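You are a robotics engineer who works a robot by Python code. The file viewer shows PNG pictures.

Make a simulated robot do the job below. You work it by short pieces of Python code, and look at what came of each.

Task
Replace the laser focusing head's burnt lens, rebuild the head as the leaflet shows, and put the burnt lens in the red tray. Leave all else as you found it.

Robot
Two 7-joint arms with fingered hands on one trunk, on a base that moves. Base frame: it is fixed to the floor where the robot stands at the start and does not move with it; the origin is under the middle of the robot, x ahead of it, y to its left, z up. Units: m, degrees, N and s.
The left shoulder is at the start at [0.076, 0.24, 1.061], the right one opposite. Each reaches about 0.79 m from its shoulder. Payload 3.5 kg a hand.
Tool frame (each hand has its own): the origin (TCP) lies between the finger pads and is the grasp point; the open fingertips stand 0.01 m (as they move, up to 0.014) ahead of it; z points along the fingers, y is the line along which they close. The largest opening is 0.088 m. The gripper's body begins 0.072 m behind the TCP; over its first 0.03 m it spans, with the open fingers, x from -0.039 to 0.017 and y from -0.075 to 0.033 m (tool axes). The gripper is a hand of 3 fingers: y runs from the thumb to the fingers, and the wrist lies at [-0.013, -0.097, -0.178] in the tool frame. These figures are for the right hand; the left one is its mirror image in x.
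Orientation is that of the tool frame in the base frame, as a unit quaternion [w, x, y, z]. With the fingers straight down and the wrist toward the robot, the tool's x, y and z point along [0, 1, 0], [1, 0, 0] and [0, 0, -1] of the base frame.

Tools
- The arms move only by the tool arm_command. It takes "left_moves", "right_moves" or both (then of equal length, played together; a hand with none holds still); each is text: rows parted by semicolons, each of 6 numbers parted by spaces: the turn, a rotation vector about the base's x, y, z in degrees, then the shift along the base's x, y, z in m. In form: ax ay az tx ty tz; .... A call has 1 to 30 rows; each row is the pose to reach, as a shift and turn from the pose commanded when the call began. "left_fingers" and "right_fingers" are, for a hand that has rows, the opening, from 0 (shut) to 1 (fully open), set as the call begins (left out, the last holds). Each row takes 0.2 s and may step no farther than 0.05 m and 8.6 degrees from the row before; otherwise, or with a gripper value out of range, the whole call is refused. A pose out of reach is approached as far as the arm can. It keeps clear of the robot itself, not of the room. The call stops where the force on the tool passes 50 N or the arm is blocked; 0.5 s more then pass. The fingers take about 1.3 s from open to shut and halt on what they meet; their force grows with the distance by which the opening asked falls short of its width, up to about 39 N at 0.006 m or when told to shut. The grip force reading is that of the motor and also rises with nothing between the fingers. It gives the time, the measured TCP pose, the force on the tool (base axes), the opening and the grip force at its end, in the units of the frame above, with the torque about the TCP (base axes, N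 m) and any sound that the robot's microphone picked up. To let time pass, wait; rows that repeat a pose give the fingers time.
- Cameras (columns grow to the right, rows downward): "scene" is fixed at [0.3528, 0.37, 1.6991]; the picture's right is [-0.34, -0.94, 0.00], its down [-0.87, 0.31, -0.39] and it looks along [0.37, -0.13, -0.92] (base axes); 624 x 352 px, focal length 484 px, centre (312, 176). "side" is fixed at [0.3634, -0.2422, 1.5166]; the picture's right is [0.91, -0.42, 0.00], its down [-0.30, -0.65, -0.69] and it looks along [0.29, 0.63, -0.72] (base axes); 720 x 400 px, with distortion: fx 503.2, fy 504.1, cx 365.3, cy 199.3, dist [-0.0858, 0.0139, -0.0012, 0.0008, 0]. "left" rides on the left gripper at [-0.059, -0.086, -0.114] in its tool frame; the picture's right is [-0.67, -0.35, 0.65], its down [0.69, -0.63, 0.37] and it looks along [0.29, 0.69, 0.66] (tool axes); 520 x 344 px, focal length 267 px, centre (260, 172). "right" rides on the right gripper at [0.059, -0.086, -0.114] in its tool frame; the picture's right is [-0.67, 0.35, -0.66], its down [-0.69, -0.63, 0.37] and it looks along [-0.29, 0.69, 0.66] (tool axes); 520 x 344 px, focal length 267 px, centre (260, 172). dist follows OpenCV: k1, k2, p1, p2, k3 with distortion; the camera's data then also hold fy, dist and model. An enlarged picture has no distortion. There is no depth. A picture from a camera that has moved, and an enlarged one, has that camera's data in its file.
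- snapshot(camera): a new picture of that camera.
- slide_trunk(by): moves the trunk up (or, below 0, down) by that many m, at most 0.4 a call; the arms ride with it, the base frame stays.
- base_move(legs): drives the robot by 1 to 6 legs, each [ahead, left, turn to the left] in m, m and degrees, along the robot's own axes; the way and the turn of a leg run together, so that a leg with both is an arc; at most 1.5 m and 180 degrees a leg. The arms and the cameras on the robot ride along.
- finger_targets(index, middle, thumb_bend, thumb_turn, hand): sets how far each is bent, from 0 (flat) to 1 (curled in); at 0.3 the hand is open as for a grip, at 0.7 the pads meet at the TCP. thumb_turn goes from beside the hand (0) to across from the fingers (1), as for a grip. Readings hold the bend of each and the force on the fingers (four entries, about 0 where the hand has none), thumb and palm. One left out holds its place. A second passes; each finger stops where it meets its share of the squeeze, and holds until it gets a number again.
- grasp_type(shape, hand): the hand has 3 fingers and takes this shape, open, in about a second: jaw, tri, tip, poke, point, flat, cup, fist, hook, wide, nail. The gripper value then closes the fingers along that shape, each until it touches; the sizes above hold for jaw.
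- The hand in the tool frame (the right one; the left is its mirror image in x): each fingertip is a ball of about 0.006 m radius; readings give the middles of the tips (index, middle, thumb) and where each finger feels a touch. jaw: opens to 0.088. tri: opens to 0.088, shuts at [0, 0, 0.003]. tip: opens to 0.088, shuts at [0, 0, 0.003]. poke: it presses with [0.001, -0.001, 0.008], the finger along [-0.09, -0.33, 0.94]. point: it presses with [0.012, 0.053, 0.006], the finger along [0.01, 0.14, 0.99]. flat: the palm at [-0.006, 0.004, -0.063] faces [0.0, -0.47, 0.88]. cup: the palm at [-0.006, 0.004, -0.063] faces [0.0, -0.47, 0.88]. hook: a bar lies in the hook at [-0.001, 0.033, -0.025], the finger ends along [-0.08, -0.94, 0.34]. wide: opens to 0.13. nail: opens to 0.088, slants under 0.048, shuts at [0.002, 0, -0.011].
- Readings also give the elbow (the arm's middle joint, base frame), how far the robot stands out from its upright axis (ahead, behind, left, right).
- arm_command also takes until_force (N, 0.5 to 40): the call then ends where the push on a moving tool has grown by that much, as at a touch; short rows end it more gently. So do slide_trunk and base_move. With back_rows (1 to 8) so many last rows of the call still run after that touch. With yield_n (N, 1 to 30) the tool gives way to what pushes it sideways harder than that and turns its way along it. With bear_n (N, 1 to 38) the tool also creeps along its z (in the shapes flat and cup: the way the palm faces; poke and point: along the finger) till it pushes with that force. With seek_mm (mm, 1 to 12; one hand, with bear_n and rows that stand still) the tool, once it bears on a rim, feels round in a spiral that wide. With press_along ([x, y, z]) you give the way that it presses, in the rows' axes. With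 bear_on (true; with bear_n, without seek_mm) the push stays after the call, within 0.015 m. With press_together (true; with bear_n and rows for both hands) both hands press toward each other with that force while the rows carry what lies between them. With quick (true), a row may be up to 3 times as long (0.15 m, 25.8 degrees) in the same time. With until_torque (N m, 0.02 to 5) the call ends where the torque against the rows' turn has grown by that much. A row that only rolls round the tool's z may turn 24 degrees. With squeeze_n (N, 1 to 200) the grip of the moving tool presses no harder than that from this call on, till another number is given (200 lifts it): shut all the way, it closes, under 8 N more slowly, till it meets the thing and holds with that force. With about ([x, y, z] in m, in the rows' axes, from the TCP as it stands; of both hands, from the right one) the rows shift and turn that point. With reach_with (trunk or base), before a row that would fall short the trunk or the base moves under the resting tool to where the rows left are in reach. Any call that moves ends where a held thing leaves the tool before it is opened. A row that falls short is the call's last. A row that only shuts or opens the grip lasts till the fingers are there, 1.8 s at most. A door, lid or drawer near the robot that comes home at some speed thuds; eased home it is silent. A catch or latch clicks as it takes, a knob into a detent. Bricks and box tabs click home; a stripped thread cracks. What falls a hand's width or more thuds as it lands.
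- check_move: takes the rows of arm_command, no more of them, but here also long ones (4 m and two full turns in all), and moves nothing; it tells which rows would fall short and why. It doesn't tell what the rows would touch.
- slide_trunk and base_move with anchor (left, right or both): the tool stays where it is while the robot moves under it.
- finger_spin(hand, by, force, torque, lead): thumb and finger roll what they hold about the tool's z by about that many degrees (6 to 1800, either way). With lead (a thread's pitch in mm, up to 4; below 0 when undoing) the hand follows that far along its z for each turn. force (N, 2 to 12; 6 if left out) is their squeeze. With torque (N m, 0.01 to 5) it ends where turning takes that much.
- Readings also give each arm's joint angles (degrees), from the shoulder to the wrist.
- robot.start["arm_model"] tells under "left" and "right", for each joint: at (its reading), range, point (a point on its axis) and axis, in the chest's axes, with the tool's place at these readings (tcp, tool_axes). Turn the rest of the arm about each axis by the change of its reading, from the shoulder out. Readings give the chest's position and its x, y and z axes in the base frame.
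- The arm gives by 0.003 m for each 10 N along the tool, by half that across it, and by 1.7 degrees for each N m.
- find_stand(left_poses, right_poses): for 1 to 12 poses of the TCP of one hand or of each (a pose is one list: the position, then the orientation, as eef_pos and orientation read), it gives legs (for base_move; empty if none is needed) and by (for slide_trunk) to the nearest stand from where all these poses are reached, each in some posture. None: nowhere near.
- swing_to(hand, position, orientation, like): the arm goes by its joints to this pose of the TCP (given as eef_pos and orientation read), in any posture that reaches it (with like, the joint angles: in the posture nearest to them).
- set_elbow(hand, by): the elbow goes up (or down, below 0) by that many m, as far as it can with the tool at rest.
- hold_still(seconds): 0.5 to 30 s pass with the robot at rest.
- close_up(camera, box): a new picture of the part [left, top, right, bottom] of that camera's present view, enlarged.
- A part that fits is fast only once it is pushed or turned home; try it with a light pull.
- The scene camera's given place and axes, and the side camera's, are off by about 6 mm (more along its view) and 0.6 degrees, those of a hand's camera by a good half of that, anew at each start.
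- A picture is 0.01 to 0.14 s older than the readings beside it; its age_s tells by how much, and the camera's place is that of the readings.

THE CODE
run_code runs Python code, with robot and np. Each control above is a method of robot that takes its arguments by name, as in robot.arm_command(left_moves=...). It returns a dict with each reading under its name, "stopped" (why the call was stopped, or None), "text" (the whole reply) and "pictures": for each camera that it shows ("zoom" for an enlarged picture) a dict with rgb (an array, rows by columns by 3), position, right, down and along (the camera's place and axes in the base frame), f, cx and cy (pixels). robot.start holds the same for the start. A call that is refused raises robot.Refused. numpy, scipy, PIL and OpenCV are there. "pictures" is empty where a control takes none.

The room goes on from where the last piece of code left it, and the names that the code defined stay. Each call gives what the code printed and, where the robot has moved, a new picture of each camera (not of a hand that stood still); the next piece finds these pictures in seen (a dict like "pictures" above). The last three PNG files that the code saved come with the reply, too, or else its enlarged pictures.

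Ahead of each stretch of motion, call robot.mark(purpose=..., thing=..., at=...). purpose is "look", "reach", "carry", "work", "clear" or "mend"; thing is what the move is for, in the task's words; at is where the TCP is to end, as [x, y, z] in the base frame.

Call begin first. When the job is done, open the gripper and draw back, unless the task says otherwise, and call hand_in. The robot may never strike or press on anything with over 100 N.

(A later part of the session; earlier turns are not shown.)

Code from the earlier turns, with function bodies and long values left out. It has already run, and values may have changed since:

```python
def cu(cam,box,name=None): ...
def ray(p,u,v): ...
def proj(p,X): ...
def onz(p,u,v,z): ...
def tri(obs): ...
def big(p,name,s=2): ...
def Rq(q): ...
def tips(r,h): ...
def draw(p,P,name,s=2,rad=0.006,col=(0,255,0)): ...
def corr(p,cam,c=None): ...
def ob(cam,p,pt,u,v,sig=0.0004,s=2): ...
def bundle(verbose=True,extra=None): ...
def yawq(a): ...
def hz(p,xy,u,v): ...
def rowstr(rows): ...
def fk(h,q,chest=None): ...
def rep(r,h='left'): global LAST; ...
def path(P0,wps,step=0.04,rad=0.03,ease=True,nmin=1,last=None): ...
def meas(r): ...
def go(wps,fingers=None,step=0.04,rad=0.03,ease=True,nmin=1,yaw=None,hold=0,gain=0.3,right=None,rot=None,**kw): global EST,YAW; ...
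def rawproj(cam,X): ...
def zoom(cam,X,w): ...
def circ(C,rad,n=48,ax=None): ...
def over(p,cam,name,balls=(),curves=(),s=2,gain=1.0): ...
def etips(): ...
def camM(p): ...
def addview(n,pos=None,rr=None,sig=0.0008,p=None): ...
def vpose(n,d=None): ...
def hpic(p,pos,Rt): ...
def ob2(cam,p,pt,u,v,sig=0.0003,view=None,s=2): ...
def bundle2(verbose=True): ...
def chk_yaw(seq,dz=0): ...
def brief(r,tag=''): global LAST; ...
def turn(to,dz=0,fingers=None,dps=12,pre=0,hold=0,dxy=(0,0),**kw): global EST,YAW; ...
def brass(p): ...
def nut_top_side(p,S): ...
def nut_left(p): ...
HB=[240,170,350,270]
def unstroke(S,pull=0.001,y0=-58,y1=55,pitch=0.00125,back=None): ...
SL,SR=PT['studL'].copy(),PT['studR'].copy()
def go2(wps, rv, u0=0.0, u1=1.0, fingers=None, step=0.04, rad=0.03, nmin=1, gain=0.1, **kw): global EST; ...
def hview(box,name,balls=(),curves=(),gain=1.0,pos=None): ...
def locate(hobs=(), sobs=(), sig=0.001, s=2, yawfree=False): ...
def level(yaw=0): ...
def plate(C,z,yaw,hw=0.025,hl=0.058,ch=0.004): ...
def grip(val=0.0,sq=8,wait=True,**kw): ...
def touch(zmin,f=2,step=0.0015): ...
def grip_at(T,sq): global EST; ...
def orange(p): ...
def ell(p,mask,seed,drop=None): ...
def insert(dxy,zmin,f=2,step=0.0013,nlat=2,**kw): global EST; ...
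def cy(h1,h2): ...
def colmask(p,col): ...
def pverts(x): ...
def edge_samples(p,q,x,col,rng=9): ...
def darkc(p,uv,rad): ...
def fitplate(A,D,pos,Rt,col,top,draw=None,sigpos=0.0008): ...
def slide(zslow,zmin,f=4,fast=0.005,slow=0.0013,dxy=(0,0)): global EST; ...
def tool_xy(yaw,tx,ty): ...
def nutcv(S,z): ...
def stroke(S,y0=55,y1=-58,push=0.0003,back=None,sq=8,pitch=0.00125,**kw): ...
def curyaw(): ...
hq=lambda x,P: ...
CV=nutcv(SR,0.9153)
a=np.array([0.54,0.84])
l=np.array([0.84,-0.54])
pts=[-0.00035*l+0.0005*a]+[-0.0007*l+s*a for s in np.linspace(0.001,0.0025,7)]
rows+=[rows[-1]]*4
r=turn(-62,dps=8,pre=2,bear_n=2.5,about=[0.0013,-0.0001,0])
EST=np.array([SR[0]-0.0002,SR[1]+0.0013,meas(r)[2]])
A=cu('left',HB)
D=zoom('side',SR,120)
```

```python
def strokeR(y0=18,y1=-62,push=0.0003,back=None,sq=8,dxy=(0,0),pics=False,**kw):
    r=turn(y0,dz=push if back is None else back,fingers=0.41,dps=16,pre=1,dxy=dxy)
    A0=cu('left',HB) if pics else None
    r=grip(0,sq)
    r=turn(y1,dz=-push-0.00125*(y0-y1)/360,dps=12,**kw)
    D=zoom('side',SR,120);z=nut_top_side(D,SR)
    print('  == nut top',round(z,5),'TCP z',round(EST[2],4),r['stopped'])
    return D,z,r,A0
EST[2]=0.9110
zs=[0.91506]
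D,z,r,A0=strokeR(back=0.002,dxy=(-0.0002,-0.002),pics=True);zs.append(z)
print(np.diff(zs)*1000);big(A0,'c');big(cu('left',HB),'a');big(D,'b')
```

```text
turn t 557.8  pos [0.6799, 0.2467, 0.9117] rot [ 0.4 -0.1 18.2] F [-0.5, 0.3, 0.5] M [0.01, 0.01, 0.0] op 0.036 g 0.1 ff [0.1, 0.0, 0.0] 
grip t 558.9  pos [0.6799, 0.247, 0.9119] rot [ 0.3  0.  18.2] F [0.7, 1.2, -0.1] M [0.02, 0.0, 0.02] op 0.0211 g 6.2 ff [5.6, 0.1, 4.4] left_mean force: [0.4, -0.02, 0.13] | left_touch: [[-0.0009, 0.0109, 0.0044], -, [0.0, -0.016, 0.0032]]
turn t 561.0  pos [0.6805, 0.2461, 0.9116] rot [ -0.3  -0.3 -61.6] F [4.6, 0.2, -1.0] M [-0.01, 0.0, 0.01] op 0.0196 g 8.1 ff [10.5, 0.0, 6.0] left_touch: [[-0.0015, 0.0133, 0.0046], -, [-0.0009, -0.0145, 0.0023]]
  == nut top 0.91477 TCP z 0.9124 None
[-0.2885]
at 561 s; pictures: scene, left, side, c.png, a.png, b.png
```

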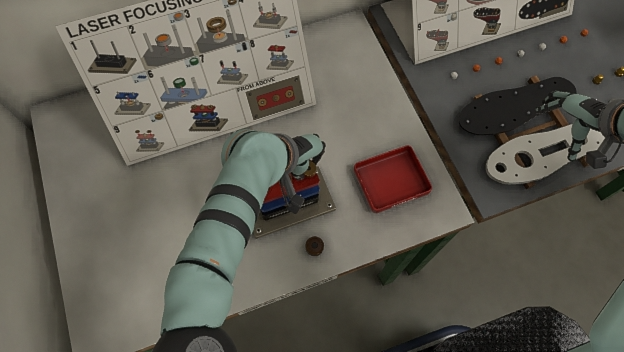

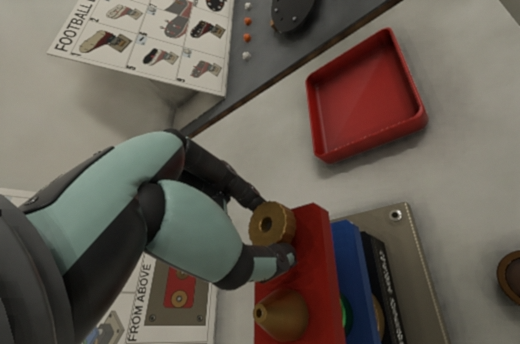

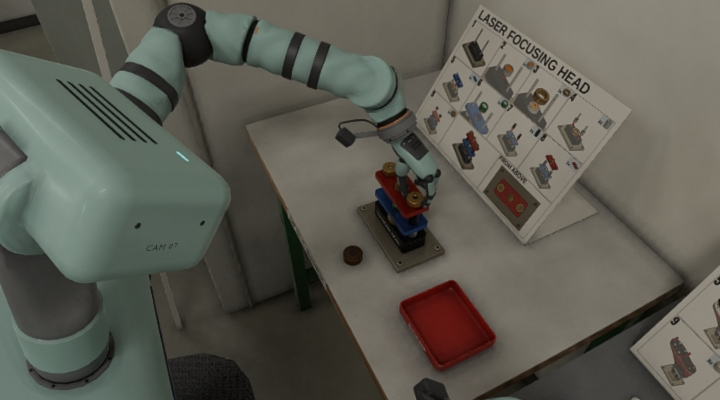

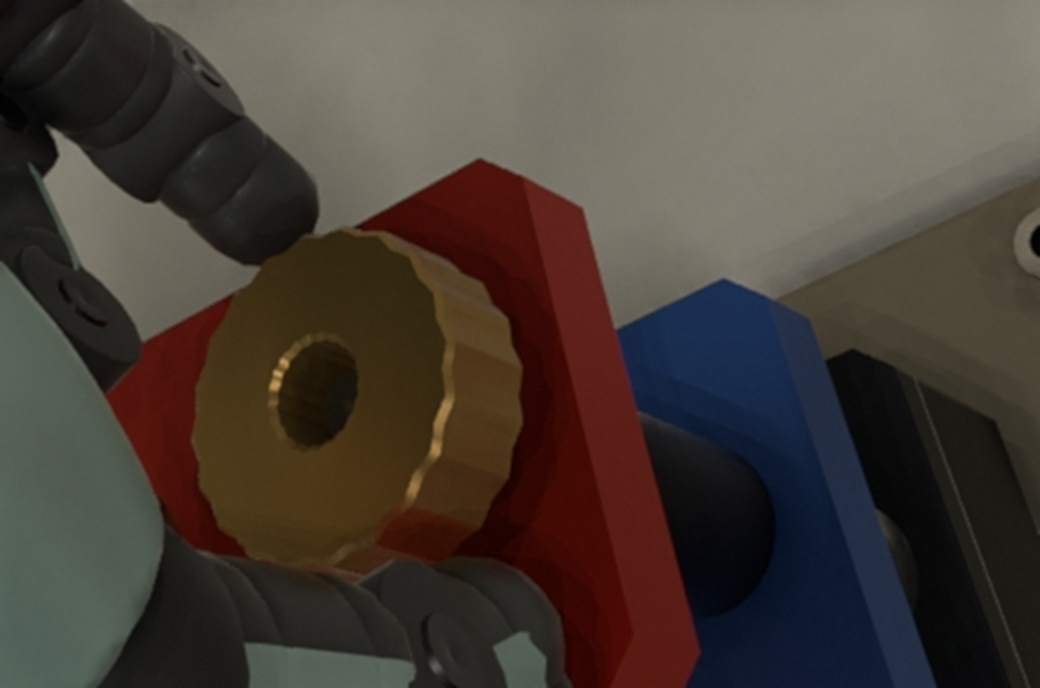

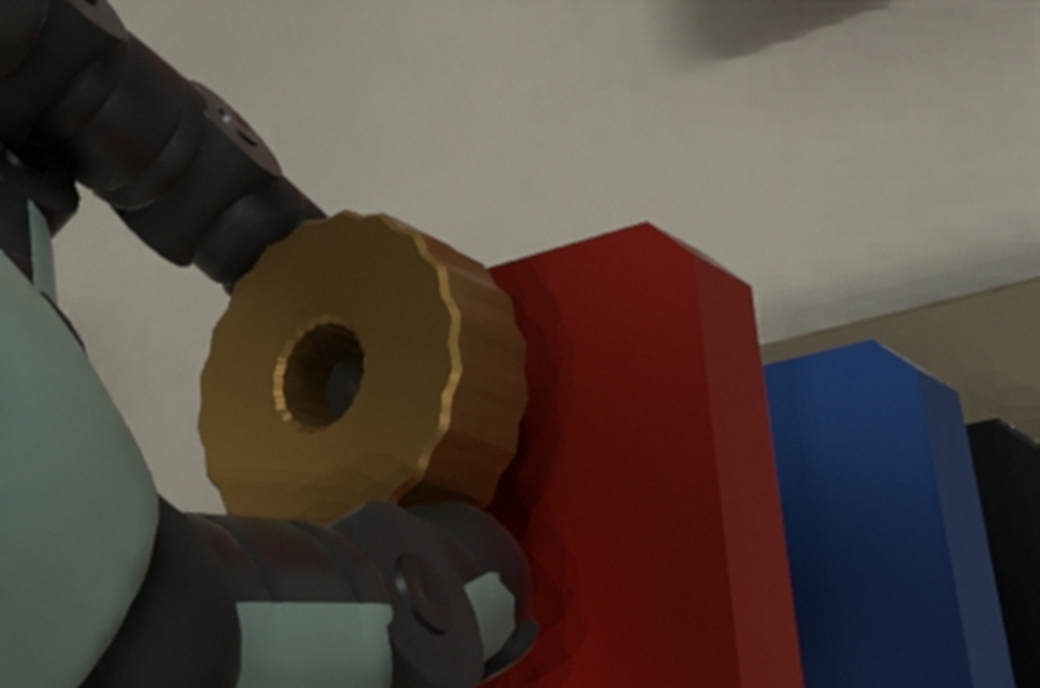

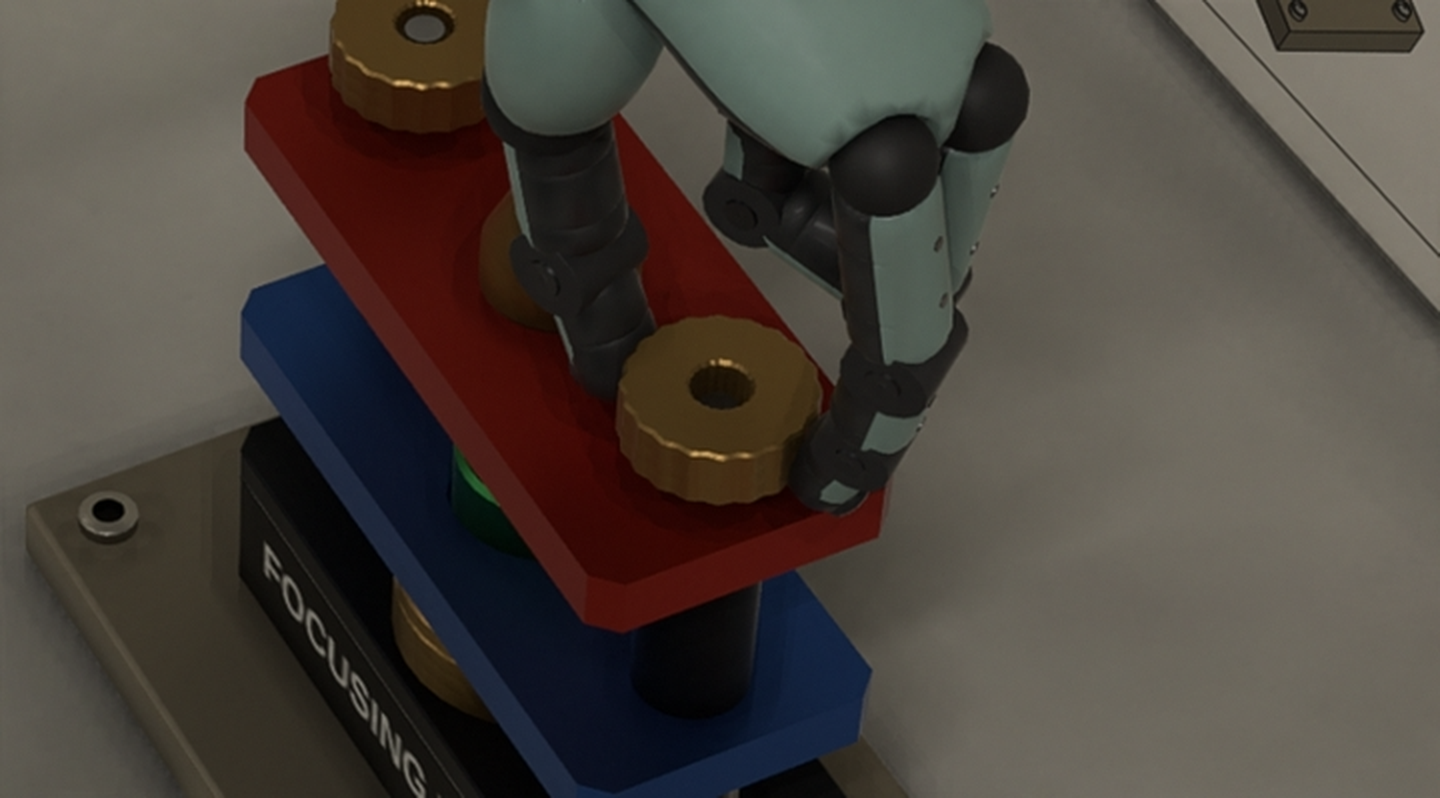

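```python
def strokeR(y0=18,y1=-62,push=0.0003,back=None,sq=8,dxy=(0,0),sw=(0,0),**kw):
    r=turn(y0,dz=push if back is None else back,fingers=0.41,dps=16,pre=1,dxy=dxy)
    r=grip(0,sq)
    r=turn(y1,dz=-push-0.00125*(y0-y1)/360,dps=12,dxy=sw,**kw)
    D=zoom('side',SR,120);z=nut_top_side(D,SR)
    print('  == nut top',round(z,5),'TCP z',round(EST[2],4),r['stopped'])
    return D,z,r
sw=np.array([0,-0.0006])
for i in range(6):
    D,z,r=strokeR(back=0.0007 if i==0 else 0.00032,dxy=(0,0) if i==0 else -sw,sw=sw);zs.append(z)
    if r['stopped'] or abs(r['left_moment'][2])>0.14 or zs[-2]-z<0.00012 or np.linalg.norm(r['left_ft_force'])>9: break
print(np.diff(zs)*1000,z);big(D,'b');big(cu('left',HB),'a')
```

```text
turn t 564.5  pos [0.6797, 0.2463, 0.9125] rot [ 0.1 -0.1 18.4] F [-0.3, -0.3, -0.8] M [0.03, -0.03, 0.0] op 0.0364 g 0.1 ff [0.1, 0.0, 0.0] 
grip t 566.0  pos [0.6788, 0.2459, 0.9114] rot [ 0.2 -0.1 18. ] F [0.0, -0.5, 1.0] M [0.02, -0.04, 0.0] op 0.0228 g 8.6 ff [6.9, 0.0, 7.5] left_mean force: [-0.25, -0.26, -0.1] | left_touch: [[-0.0006, 0.0116, 0.0032], -, [-0.0002, -0.0151, 0.0028]]
turn t 568.5  pos [0.679, 0.245, 0.9101] rot [ -0.1  -0.4 -61.9] F [-0.3, -1.0, 1.3] M [-0.03, -0.02, 0.04] op 0.0227 g 8.2 ff [7.8, 0.0, 6.7] left_touch: [[0.0002, 0.0143, 0.0032], -, [-0.0009, -0.0135, 0.0023]]
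  == nut top 0.91453 TCP z 0.9125 None
turn t 571.2  pos [0.6782, 0.2471, 0.9118] rot [ 0.2 -0.1 18.2] F [-0.7, -0.6, 0.3] M [0.03, 0.01, -0.03] op 0.0347 g 0.0 ff [0.0, 0.1, 0.1] 
grip t 572.5  pos [0.6783, 0.2462, 0.9116] rot [ 0.2  0.1 18.2] F [0.2, 0.2, -0.6] M [0.02, -0.01, 0.01] op 0.0212 g 7.6 ff [7.0, 0.0, 7.5] left_mean force: [-0.12, -0.02, 0.09] | left_touch: [[0.001, 0.0116, 0.0022], -, [-0.0003, -0.0149, 0.003]]
turn t 574.6  pos [0.6786, 0.2455, 0.9111] rot [  0.1  -0.6 -61.8] F [-0.8, -1.3, 0.4] M [-0.03, 0.02, 0.05] op 0.021 g 7.8 ff [7.9, 0.0, 7.1] left_touch: [[-0.0006, 0.013, 0.0046], -, [0.0003, -0.014, 0.0022]]
  == nut top 0.91427 TCP z 0.9123 None
turn t 577.5  pos [0.6795, 0.2472, 0.9117] rot [ 0.1 -0.1 18.2] F [0.1, -0.3, -0.1] M [0.02, -0.02, -0.03] op 0.0337 g 0.0 ff [0.0, 0.1, 0.0] 
grip t 578.8  pos [0.6792, 0.2474, 0.9103] rot [ 0.1 -0.1 18.1] F [-0.3, 1.1, -0.2] M [0.03, 0.01, 0.02] op 0.0251 g 8.1 ff [6.6, 0.0, 7.7] left_mean force: [-0.23, 0.36, -0.04] | left_touch: [[-0.0006, 0.0122, 0.003], -, [-0.0009, -0.0154, 0.0018]]
turn t 580.9  pos [0.6792, 0.2471, 0.9109] rot [  0.2  -0.3 -61.9] F [2.3, -0.4, 0.2] M [0.03, -0.02, 0.0] op 0.0237 g 4.6 ff [5.1, 0.0, 3.7] left_touch: [[-0.0003, 0.014, 0.0032], -, [0.0001, -0.0133, 0.0017]]
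  == nut top 0.91402 TCP z 0.912 None
turn t 583.6  pos [0.6786, 0.2467, 0.9101] rot [ 0.1 -0.1 18.3] F [-0.6, 0.1, -0.4] M [-0.01, -0.04, -0.02] op 0.0351 g 0.1 ff [0.0, 0.2, 0.0] 
grip t 585.1  pos [0.679, 0.2468, 0.9098] rot [ 0.3  0.  18.1] F [-1.0, -0.9, 0.5] M [-0.02, 0.04, 0.01] op 0.0212 g 8.0 ff [6.8, 0.0, 7.2] left_mean force: [0.46, 0.23, 0.0] | left_touch: [[0.0006, 0.0114, 0.0029], -, [-0.0001, -0.0159, 0.0016]]
turn t 587.2  pos [0.6802, 0.2451, 0.9098] rot [  0.3  -0.4 -62. ] F [1.5, -3.0, 1.2] M [0.0, 0.02, -0.01] op 0.0206 g 8.3 ff [9.7, 0.1, 6.2] left_touch: [[-0.0004, 0.0123, 0.0035], -, [0.0003, -0.014, 0.0019]]
  == nut top 0.91372 TCP z 0.9118 None
turn t 589.9  pos [0.6799, 0.246, 0.9105] rot [ 0.  -0.2 18.1] F [0.3, -0.6, 0.3] M [-0.02, -0.01, -0.01] op 0.0352 g 0.2 ff [0.0, 0.0, 0.0] 
grip t 591.2  pos [0.6785, 0.2456, 0.9088] rot [ 0.2 -0.2 18.1] F [0.4, -0.6, -0.3] M [-0.01, -0.04, -0.03] op 0.0224 g 8.7 ff [7.8, 0.0, 7.3] left_mean force: [0.41, -0.21, -0.03] | left_touch: [[0.0006, 0.0119, 0.0034], -, [-0.0017, -0.016, 0.0022]]
turn t 593.3  pos [0.6784, 0.2451, 0.9112] rot [  0.1  -0.6 -61.8] F [-0.9, -2.3, 1.1] M [-0.01, 0.0, 0.02] op 0.0214 g 8.2 ff [8.2, 0.1, 5.8] left_touch: [[0.0, 0.0133, 0.0038], -, [-0.0009, -0.0141, 0.002]]
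  == nut top 0.91351 TCP z 0.9115 None
turn t 596.9  pos [0.6802, 0.2471, 0.9089] rot [ 0.1 -0.1 18.4] F [0.2, 0.1, 0.4] M [-0.02, 0.01, 0.04] op 0.0346 g 0.1 ff [0.0, 0.0, 0.1] 
grip t 598.4  pos [0.6799, 0.247, 0.9092] rot [ 0.1 -0.1 18.4] F [-0.3, -0.5, -0.1] M [0.01, 0.0, 0.01] op 0.0228 g 8.1 ff [7.1, 0.1, 6.9] left_mean force: [0.07, -0.06, 0.27] | left_touch: [[-0.0012, 0.0114, 0.0034], -, [-0.0005, -0.0167, 0.0019]]
turn t 600.5  pos [0.6791, 0.2448, 0.9096] rot [ -0.1  -0.4 -61.6] F [0.7, -1.3, -0.2] M [0.02, -0.03, 0.04] op 0.0219 g 8.2 ff [8.4, 0.0, 6.6] left_touch: [[-0.0013, 0.0119, 0.0025], -, [-0.0004, -0.0151, 0.002]]
  == nut top 0.91324 TCP z 0.9113 None
[-0.2885 -0.2375 -0.2677 -0.2469 -0.2965 -0.2135 -0.2712] 0.9132382484373027
at 601 s; pictures: scene, side, b.png, a.png
```

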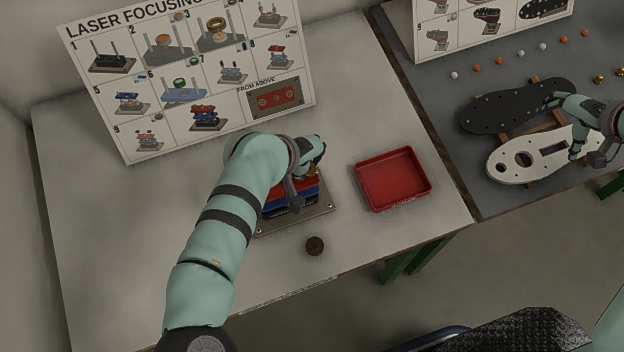

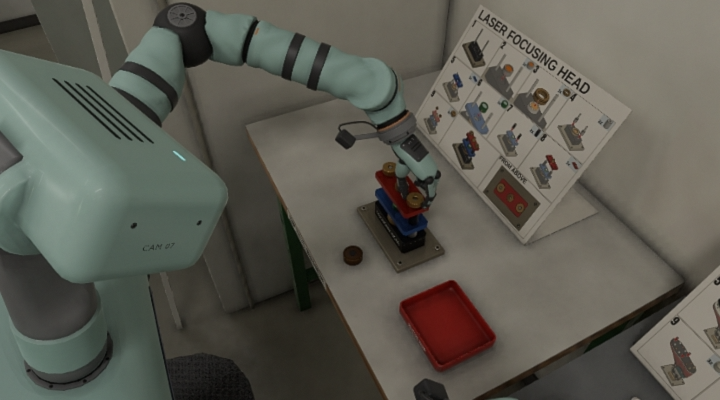

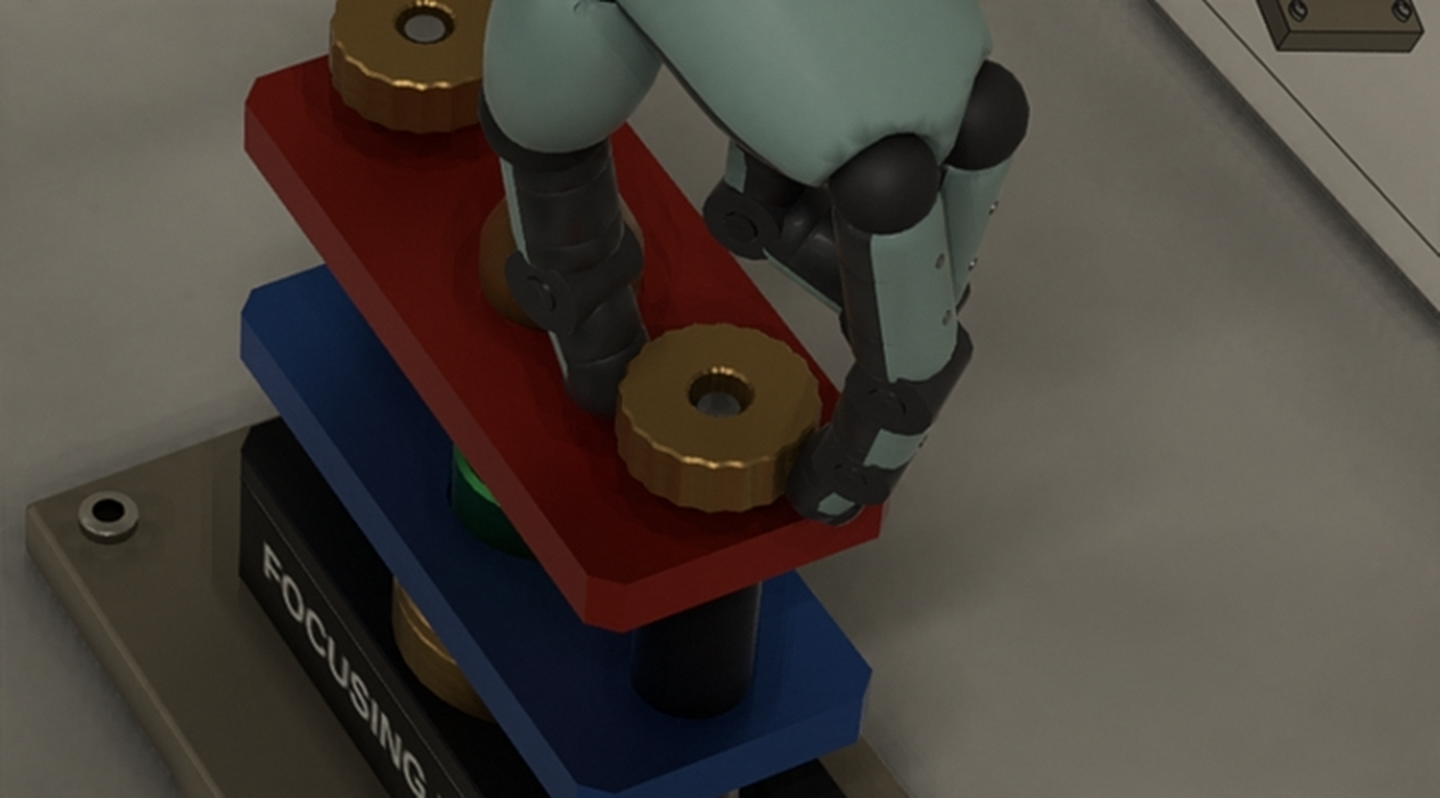

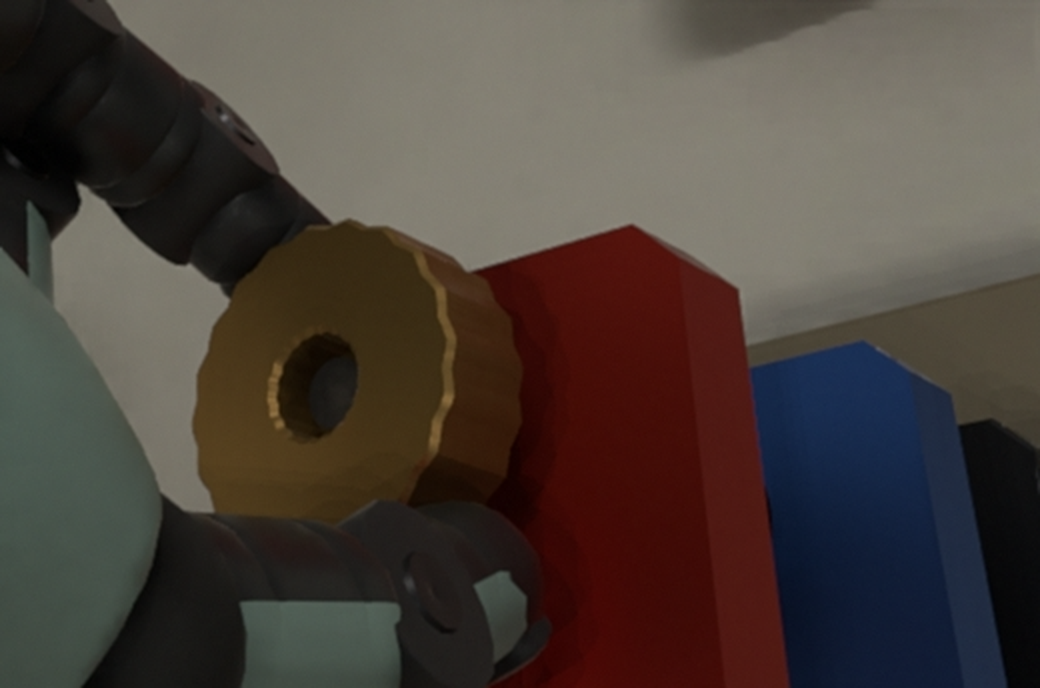

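```python
EST[2]=0.9098
for i in range(7):
    D,z,r=strokeR(back=0.0009 if i==0 else 0.00042,dxy=-sw,sw=sw);zs.append(z)
    if r['stopped'] or abs(r['left_moment'][2])>0.12 or zs[-2]-z<0.00012 or np.linalg.norm(r['left_ft_force'])>9 or z<0.91180: break
print(np.diff(zs)*1000,z);big(D,'b');big(cu('left',HB),'a')
```

```text
turn t 603.4  pos [0.6784, 0.2464, 0.91] rot [ 0.2 -0.1 18.3] F [-0.5, 0.1, -0.4] M [0.01, 0.02, -0.02] op 0.0341 g 0.1 ff [0.0, 0.0, 0.0] 
grip t 604.7  pos [0.6792, 0.2457, 0.9098] rot [ 0.4 -0.1 18. ] F [0.5, -0.1, -0.4] M [0.0, -0.02, -0.03] op 0.0211 g 7.7 ff [8.1, 0.0, 8.0] left_mean force: [0.74, -0.05, 0.05] | left_touch: [[-0.0002, 0.0124, 0.0041], -, [-0.0008, -0.0162, 0.0018]]
turn t 606.8  pos [0.6806, 0.2462, 0.9093] rot [ -0.2  -0.7 -61.6] F [-2.6, -1.3, 0.4] M [0.02, -0.02, 0.05] op 0.0191 g 8.1 ff [8.0, 0.1, 7.4] left_touch: [[-0.0001, 0.0119, 0.0042], -, [-0.0011, -0.0148, 0.0026]]
  == nut top 0.91298 TCP z 0.9101 None
turn t 609.5  pos [0.6798, 0.247, 0.9091] rot [ 0.1  0.1 18.4] F [0.9, 0.2, 0.5] M [-0.01, 0.01, -0.03] op 0.0357 g 0.1 ff [0.1, 0.1, 0.0] 
grip t 611.7  pos [0.6792, 0.2455, 0.9105] rot [ 0.2 -0.2 18.2] F [1.6, -0.8, -0.9] M [0.02, -0.01, 0.0] op 0.023 g 7.8 ff [7.2, 0.0, 7.3] left_mean force: [-0.34, -0.39, 0.09] | left_touch: [[0.0001, 0.0124, 0.0027], -, [-0.0006, -0.0157, 0.0021]]
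turn t 613.8  pos [0.6786, 0.2445, 0.9093] rot [  0.   -0.5 -61.8] F [-3.4, -2.6, -0.2] M [0.0, -0.02, 0.06] op 0.0247 g 8.2 ff [7.1, 0.1, 6.1] left_touch: [[-0.0005, 0.0129, 0.0036], -, [0.0006, -0.015, 0.002]]
  == nut top 0.9127 TCP z 0.91 None
turn t 616.5  pos [0.6775, 0.2472, 0.9095] rot [ 0.3  0.  18.2] F [-0.3, 1.1, -0.8] M [0.03, -0.04, 0.03] op 0.0362 g 0.1 ff [0.0, 0.1, 0.0] 
grip t 617.6  pos [0.6786, 0.247, 0.9104] rot [ 0.3  0.  18.1] F [-0.1, 1.2, 0.0] M [-0.01, -0.01, -0.02] op 0.0235 g 8.0 ff [5.6, 0.0, 5.0] left_mean force: [0.1, 0.2, 0.22] | left_touch: [[-0.0007, 0.0117, 0.0032], -, [-0.0014, -0.016, 0.0027]]
turn t 619.7  pos [0.6803, 0.2447, 0.9097] rot [ -0.2  -0.5 -61.8] F [1.6, -0.9, 0.2] M [-0.04, 0.01, 0.04] op 0.021 g 4.1 ff [7.2, 0.1, 5.6] left_touch: [[-0.0005, 0.0131, 0.0034], -, [-0.0005, -0.0143, 0.0031]]
  == nut top 0.91248 TCP z 0.9098 None
turn t 623.0  pos [0.6794, 0.2474, 0.9091] rot [ 0.2 -0.1 18.1] F [-0.4, -0.5, 0.2] M [-0.01, 0.01, 0.01] op 0.037 g 0.0 ff [0.0, 0.1, 0.1] 
grip t 624.5  pos [0.6794, 0.247, 0.9092] rot [ 0.2 -0.1 18.1] F [-0.7, 0.8, 1.4] M [-0.02, 0.02, 0.01] op 0.0238 g 8.0 ff [6.0, 0.0, 5.7] left_mean force: [-0.16, 0.21, -0.05] | left_touch: [[-0.0011, 0.0123, 0.003], -, [0.0003, -0.0147, 0.0027]]
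turn t 626.5  pos [0.681, 0.2455, 0.9094] rot [  0.1  -0.8 -62. ] F [-2.6, -1.8, -0.1] M [0.02, 0.01, 0.0] op 0.0211 g 8.2 ff [7.3, 0.0, 7.7] left_touch: [[-0.0009, 0.0123, 0.0033], -, [-0.0003, -0.0151, 0.0027]]
  == nut top 0.91217 TCP z 0.9096 None
turn t 629.4  pos [0.6794, 0.2474, 0.9107] rot [ 0.2  0.2 18. ] F [-0.6, -0.3, -0.1] M [-0.02, 0.0, -0.02] op 0.0362 g 0.0 ff [0.0, 0.0, 0.1] 
grip t 630.9  pos [0.6795, 0.2472, 0.9104] rot [ 0.3  0.2 17.7] F [-1.7, -0.9, -0.9] M [0.0, 0.0, -0.02] op 0.023 g 8.2 ff [6.7, 0.0, 7.7] left_mean force: [-0.5, -0.27, 0.21] | left_touch: [[0.0, 0.0116, 0.0035], -, [0.0001, -0.016, 0.0023]]
turn t 633.0  pos [0.6785, 0.2461, 0.9089] rot [ -0.3  -0.7 -61.8] F [0.5, -1.3, -0.9] M [-0.01, -0.03, 0.04] op 0.0241 g 7.9 ff [8.3, 0.0, 6.4] left_touch: [[-0.0008, 0.0126, 0.0034], -, [-0.0009, -0.0147, 0.0021]]
  == nut top 0.91197 TCP z 0.9095 None
turn t 636.0  pos [0.6791, 0.2461, 0.9094] rot [ 0.3 -0.2 18. ] F [-0.8, -0.1, -0.5] M [-0.02, -0.02, 0.01] op 0.0355 g 0.1 ff [0.1, 0.0, 0.0] 
grip t 637.5  pos [0.6779, 0.2478, 0.9097] rot [ 0.2 -0.1 18.1] F [-2.0, -0.2, -0.9] M [0.01, -0.02, 0.04] op 0.0211 g 7.7 ff [7.1, 0.0, 8.4] left_mean force: [-0.7, -0.49, 0.11] | left_touch: [[-0.0012, 0.0122, 0.0028], -, [0.0001, -0.0168, 0.0028]]
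turn t 639.6  pos [0.6793, 0.2452, 0.9087] rot [ -0.1  -0.6 -61.5] F [-0.4, -0.5, 0.3] M [0.01, 0.0, 0.03] op 0.0214 g 7.8 ff [8.7, 0.1, 7.6] left_touch: [[-0.0014, 0.0129, 0.0038], -, [-0.0001, -0.0146, 0.0019]]
  == nut top 0.91168 TCP z 0.9093 None
[-0.2885 -0.2375 -0.2677 -0.2469 -0.2965 -0.2135 -0.2712 -0.2582 -0.2752 -0.2262 -0.3119 -0.2006 -0.2876] 0.9116785222807465
at 640 s; pictures: scene, side, b.png, a.png
```

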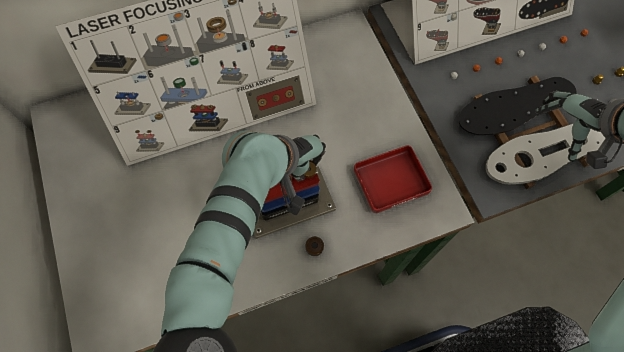

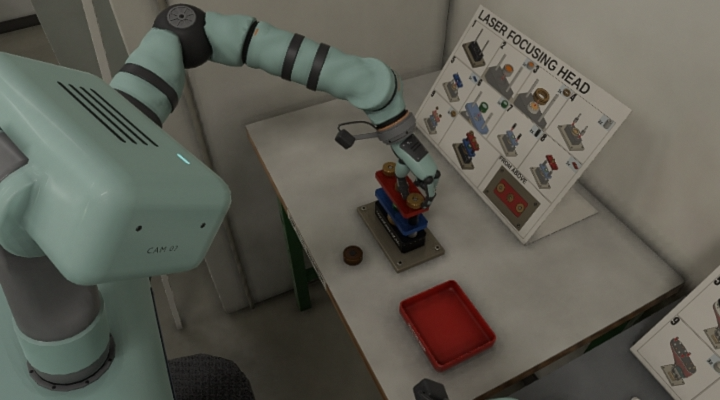

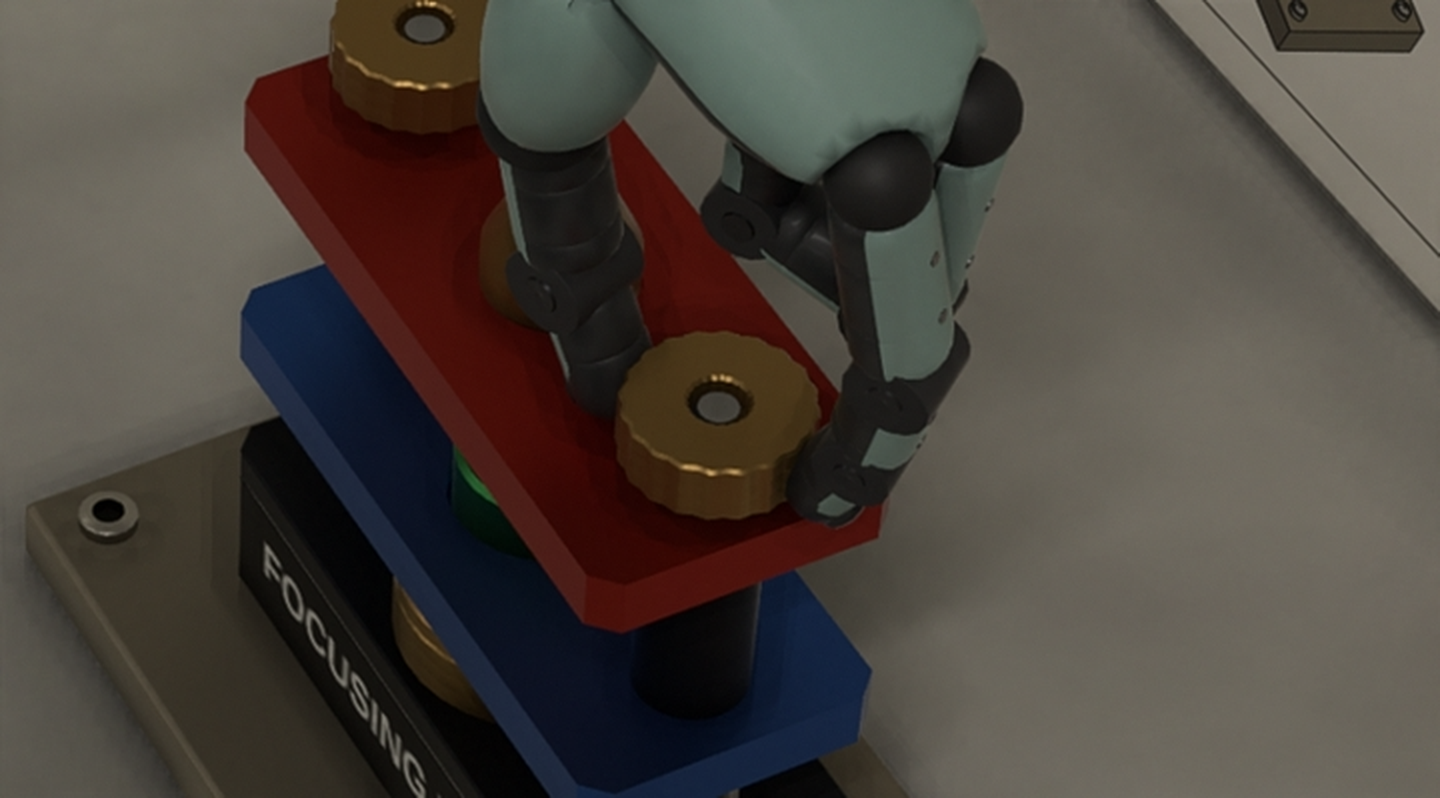

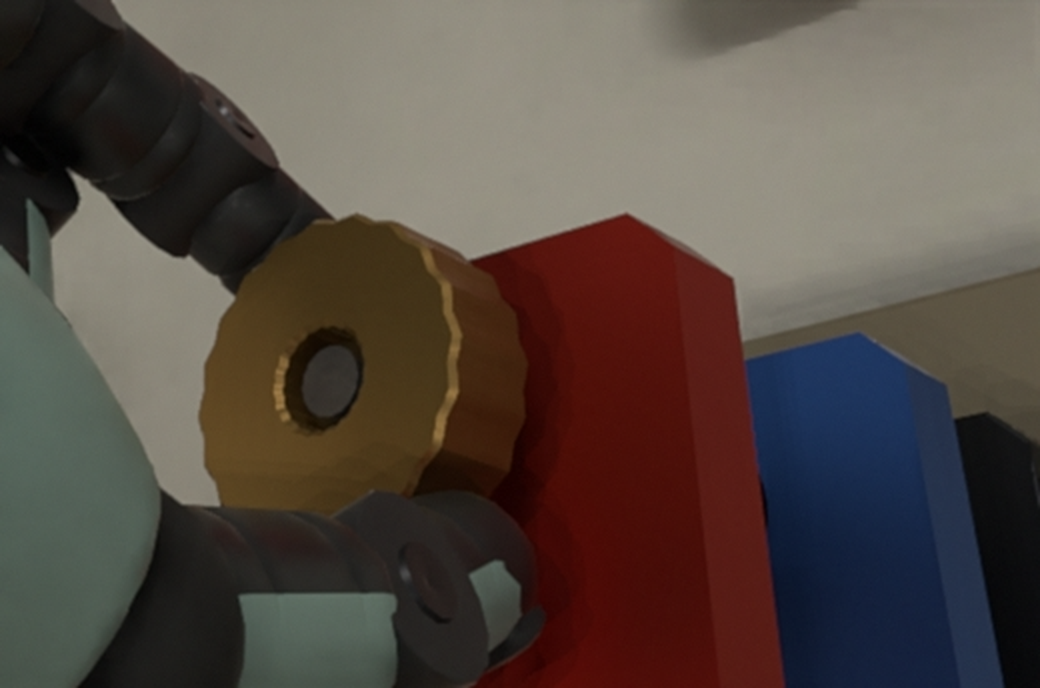

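```python
r=turn(18,dz=0.0003,fingers=0.41,dps=16,pre=1,dxy=-sw)
r=grip(0,16)
r=turn(-62,dz=-0.0003,dps=5,until_torque=0.17,dxy=sw)
print(r['stopped'],curyaw())
big(cu('left',HB),'a');D=zoom('side',SR,120);big(D,'b');print(nut_top_side(D,SR))
```

```text
turn t 642.4  pos [0.6793, 0.2464, 0.9086] rot [ 0.2  0.  18.2] F [0.0, 0.5, 0.5] M [-0.04, 0.0, -0.02] op 0.0356 g 0.1 ff [0.0, 0.0, 0.0] 
grip t 643.6  pos [0.679, 0.2472, 0.909] rot [ 0.2  0.  18. ] F [-1.3, 1.5, 0.5] M [0.0, -0.02, -0.03] op 0.0199 g 15.8 ff [13.9, 0.0, 14.2] left_mean force: [0.75, 0.08, 0.25] | left_touch: [[0.0, 0.0122, 0.0032], -, [-0.0006, -0.0163, 0.0028]]
turn t 647.5  pos [0.6796, 0.2451, 0.9093] rot [ -0.1  -0.6 -61.5] F [-0.9, -1.2, -0.2] M [0.01, -0.03, 0.12] op 0.0147 g 16.0 ff [15.3, 0.0, 14.1] left_touch: [[0.0004, 0.0121, 0.0025], -, [-0.001, -0.0158, 0.0022]]
None -61.51153287524283
0.9114506944141222
at 648 s; pictures: scene, left, side, a.png, b.png
```

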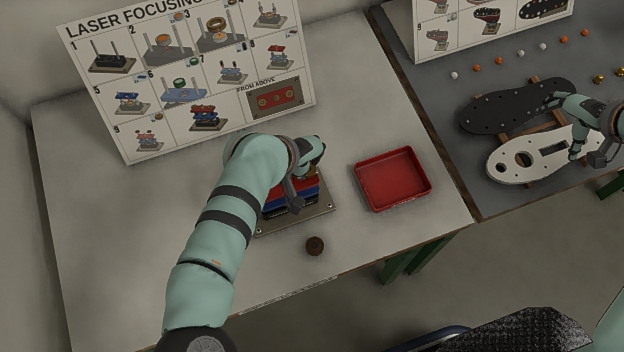

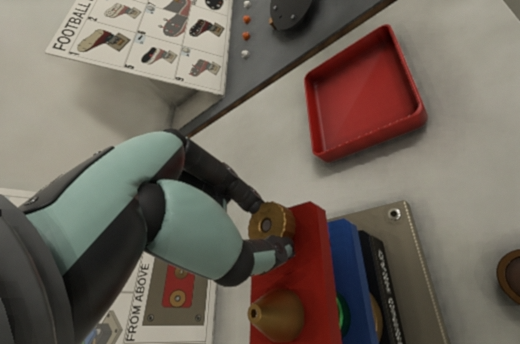

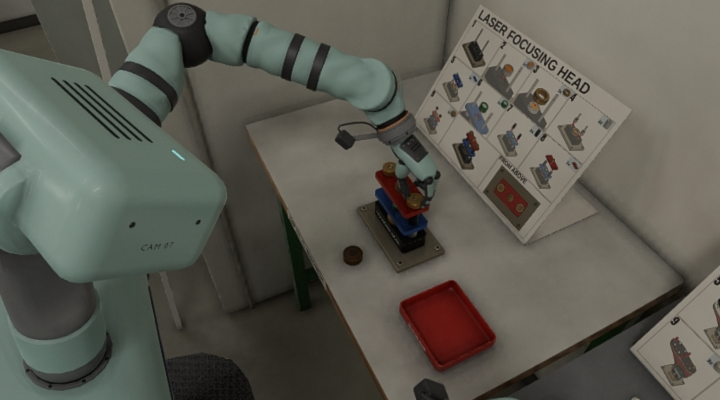

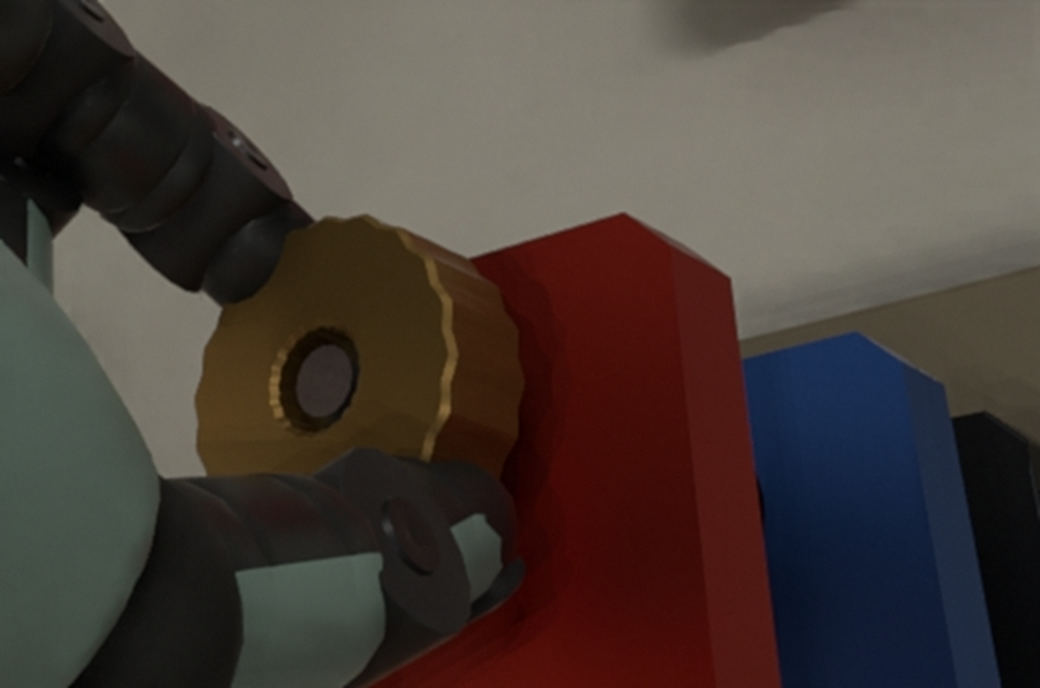

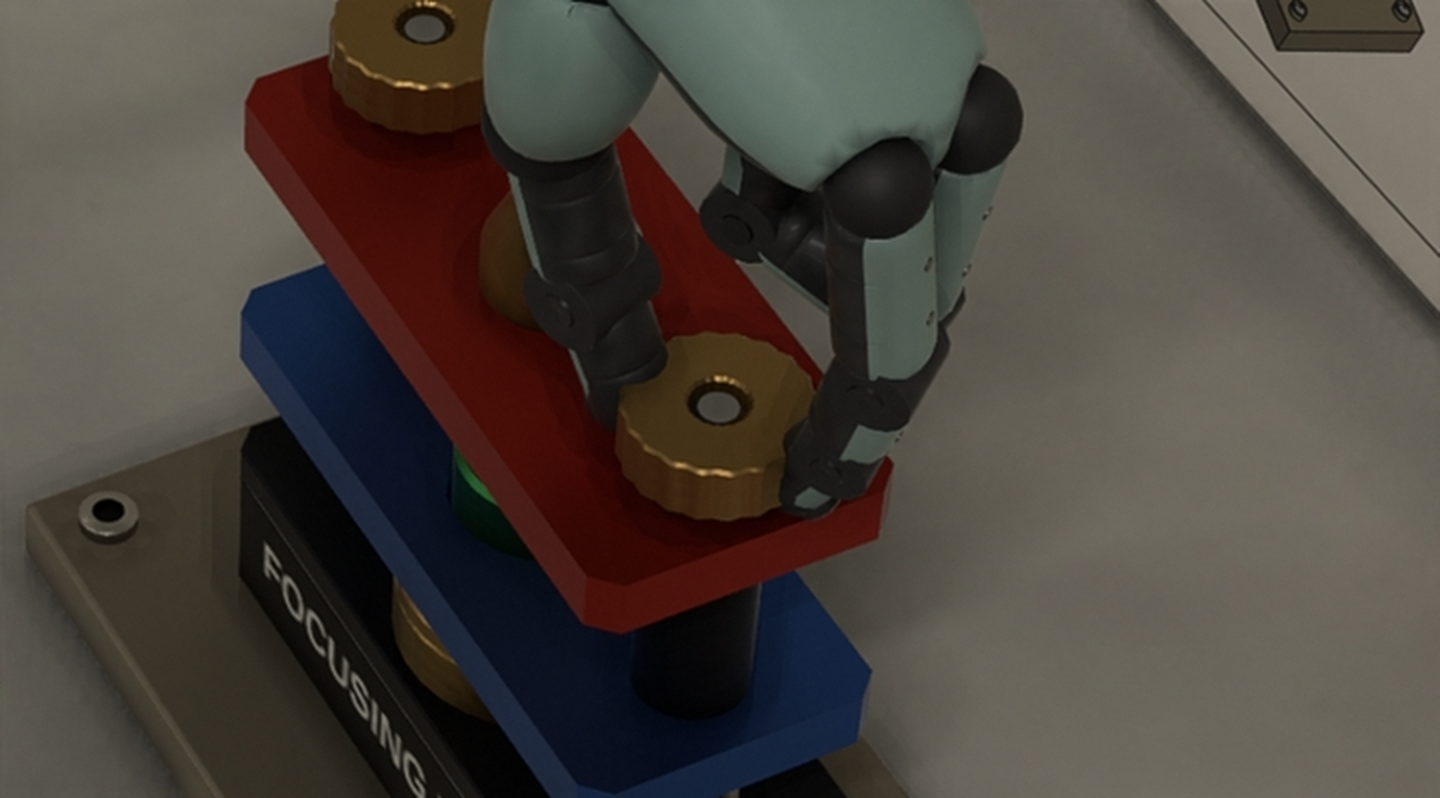

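```python
r=turn(-22,dz=0.0002,fingers=0.41,dps=16,pre=1,dxy=-sw/2)
D0=zoom('side',SR,120);print('free',nut_top_side(D0,SR))
r=grip(0,16)
r=turn(-58,dz=-0.0001,dps=4,until_torque=0.17,dxy=sw/2)
print(r['stopped'],curyaw())
big(cu('left',HB),'a');D=zoom('side',SR,120);big(D,'b');print(nut_top_side(D,SR))
```

```text
turn t 649.9  pos [0.6784, 0.2466, 0.9094] rot [ -0.1  -0.2 -21.9] F [0.4, 0.0, -0.2] M [0.0, 0.01, -0.02] op 0.0363 g 0.1 ff [0.0, 0.0, 0.0] 
free 0.9115098688713154
grip t 651.0  pos [0.6797, 0.2463, 0.909] rot [  0.   -0.2 -22. ] F [0.3, 0.9, 0.5] M [0.0, 0.01, -0.02] op 0.0213 g 16.7 ff [10.0, 0.1, 9.3] left_mean force: [0.5, -0.18, 0.41] | left_touch: [[0.0, 0.0133, 0.0042], -, [0.0, -0.0139, 0.0019]]
turn t 654.6 stopped in row 10 (left hand): the torque grew by the amount asked; the commanded pose is now the measured one pos [0.6807, 0.2473, 0.9063] rot [  0.    0.  -57.6] F [3.9, 4.3, -0.3] M [0.08, 0.04, 0.19] op 0.0135 g 15.6 ff [21.7, 0.0, 14.8] left_touch: [[-0.0056, 0.0129, 0.0015], -, [-0.0056, -0.0127, 0.0021]] | stopped in row 10 (left hand): the torque grew by the amount asked; the commanded pose is now the measured one
stopped in row 10 (left hand): the torque grew by the amount asked; the commanded pose is now the measured one -57.58962925705649
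0.9113895339674001
at 655 s; pictures: scene, left, side, a.png, b.png
```

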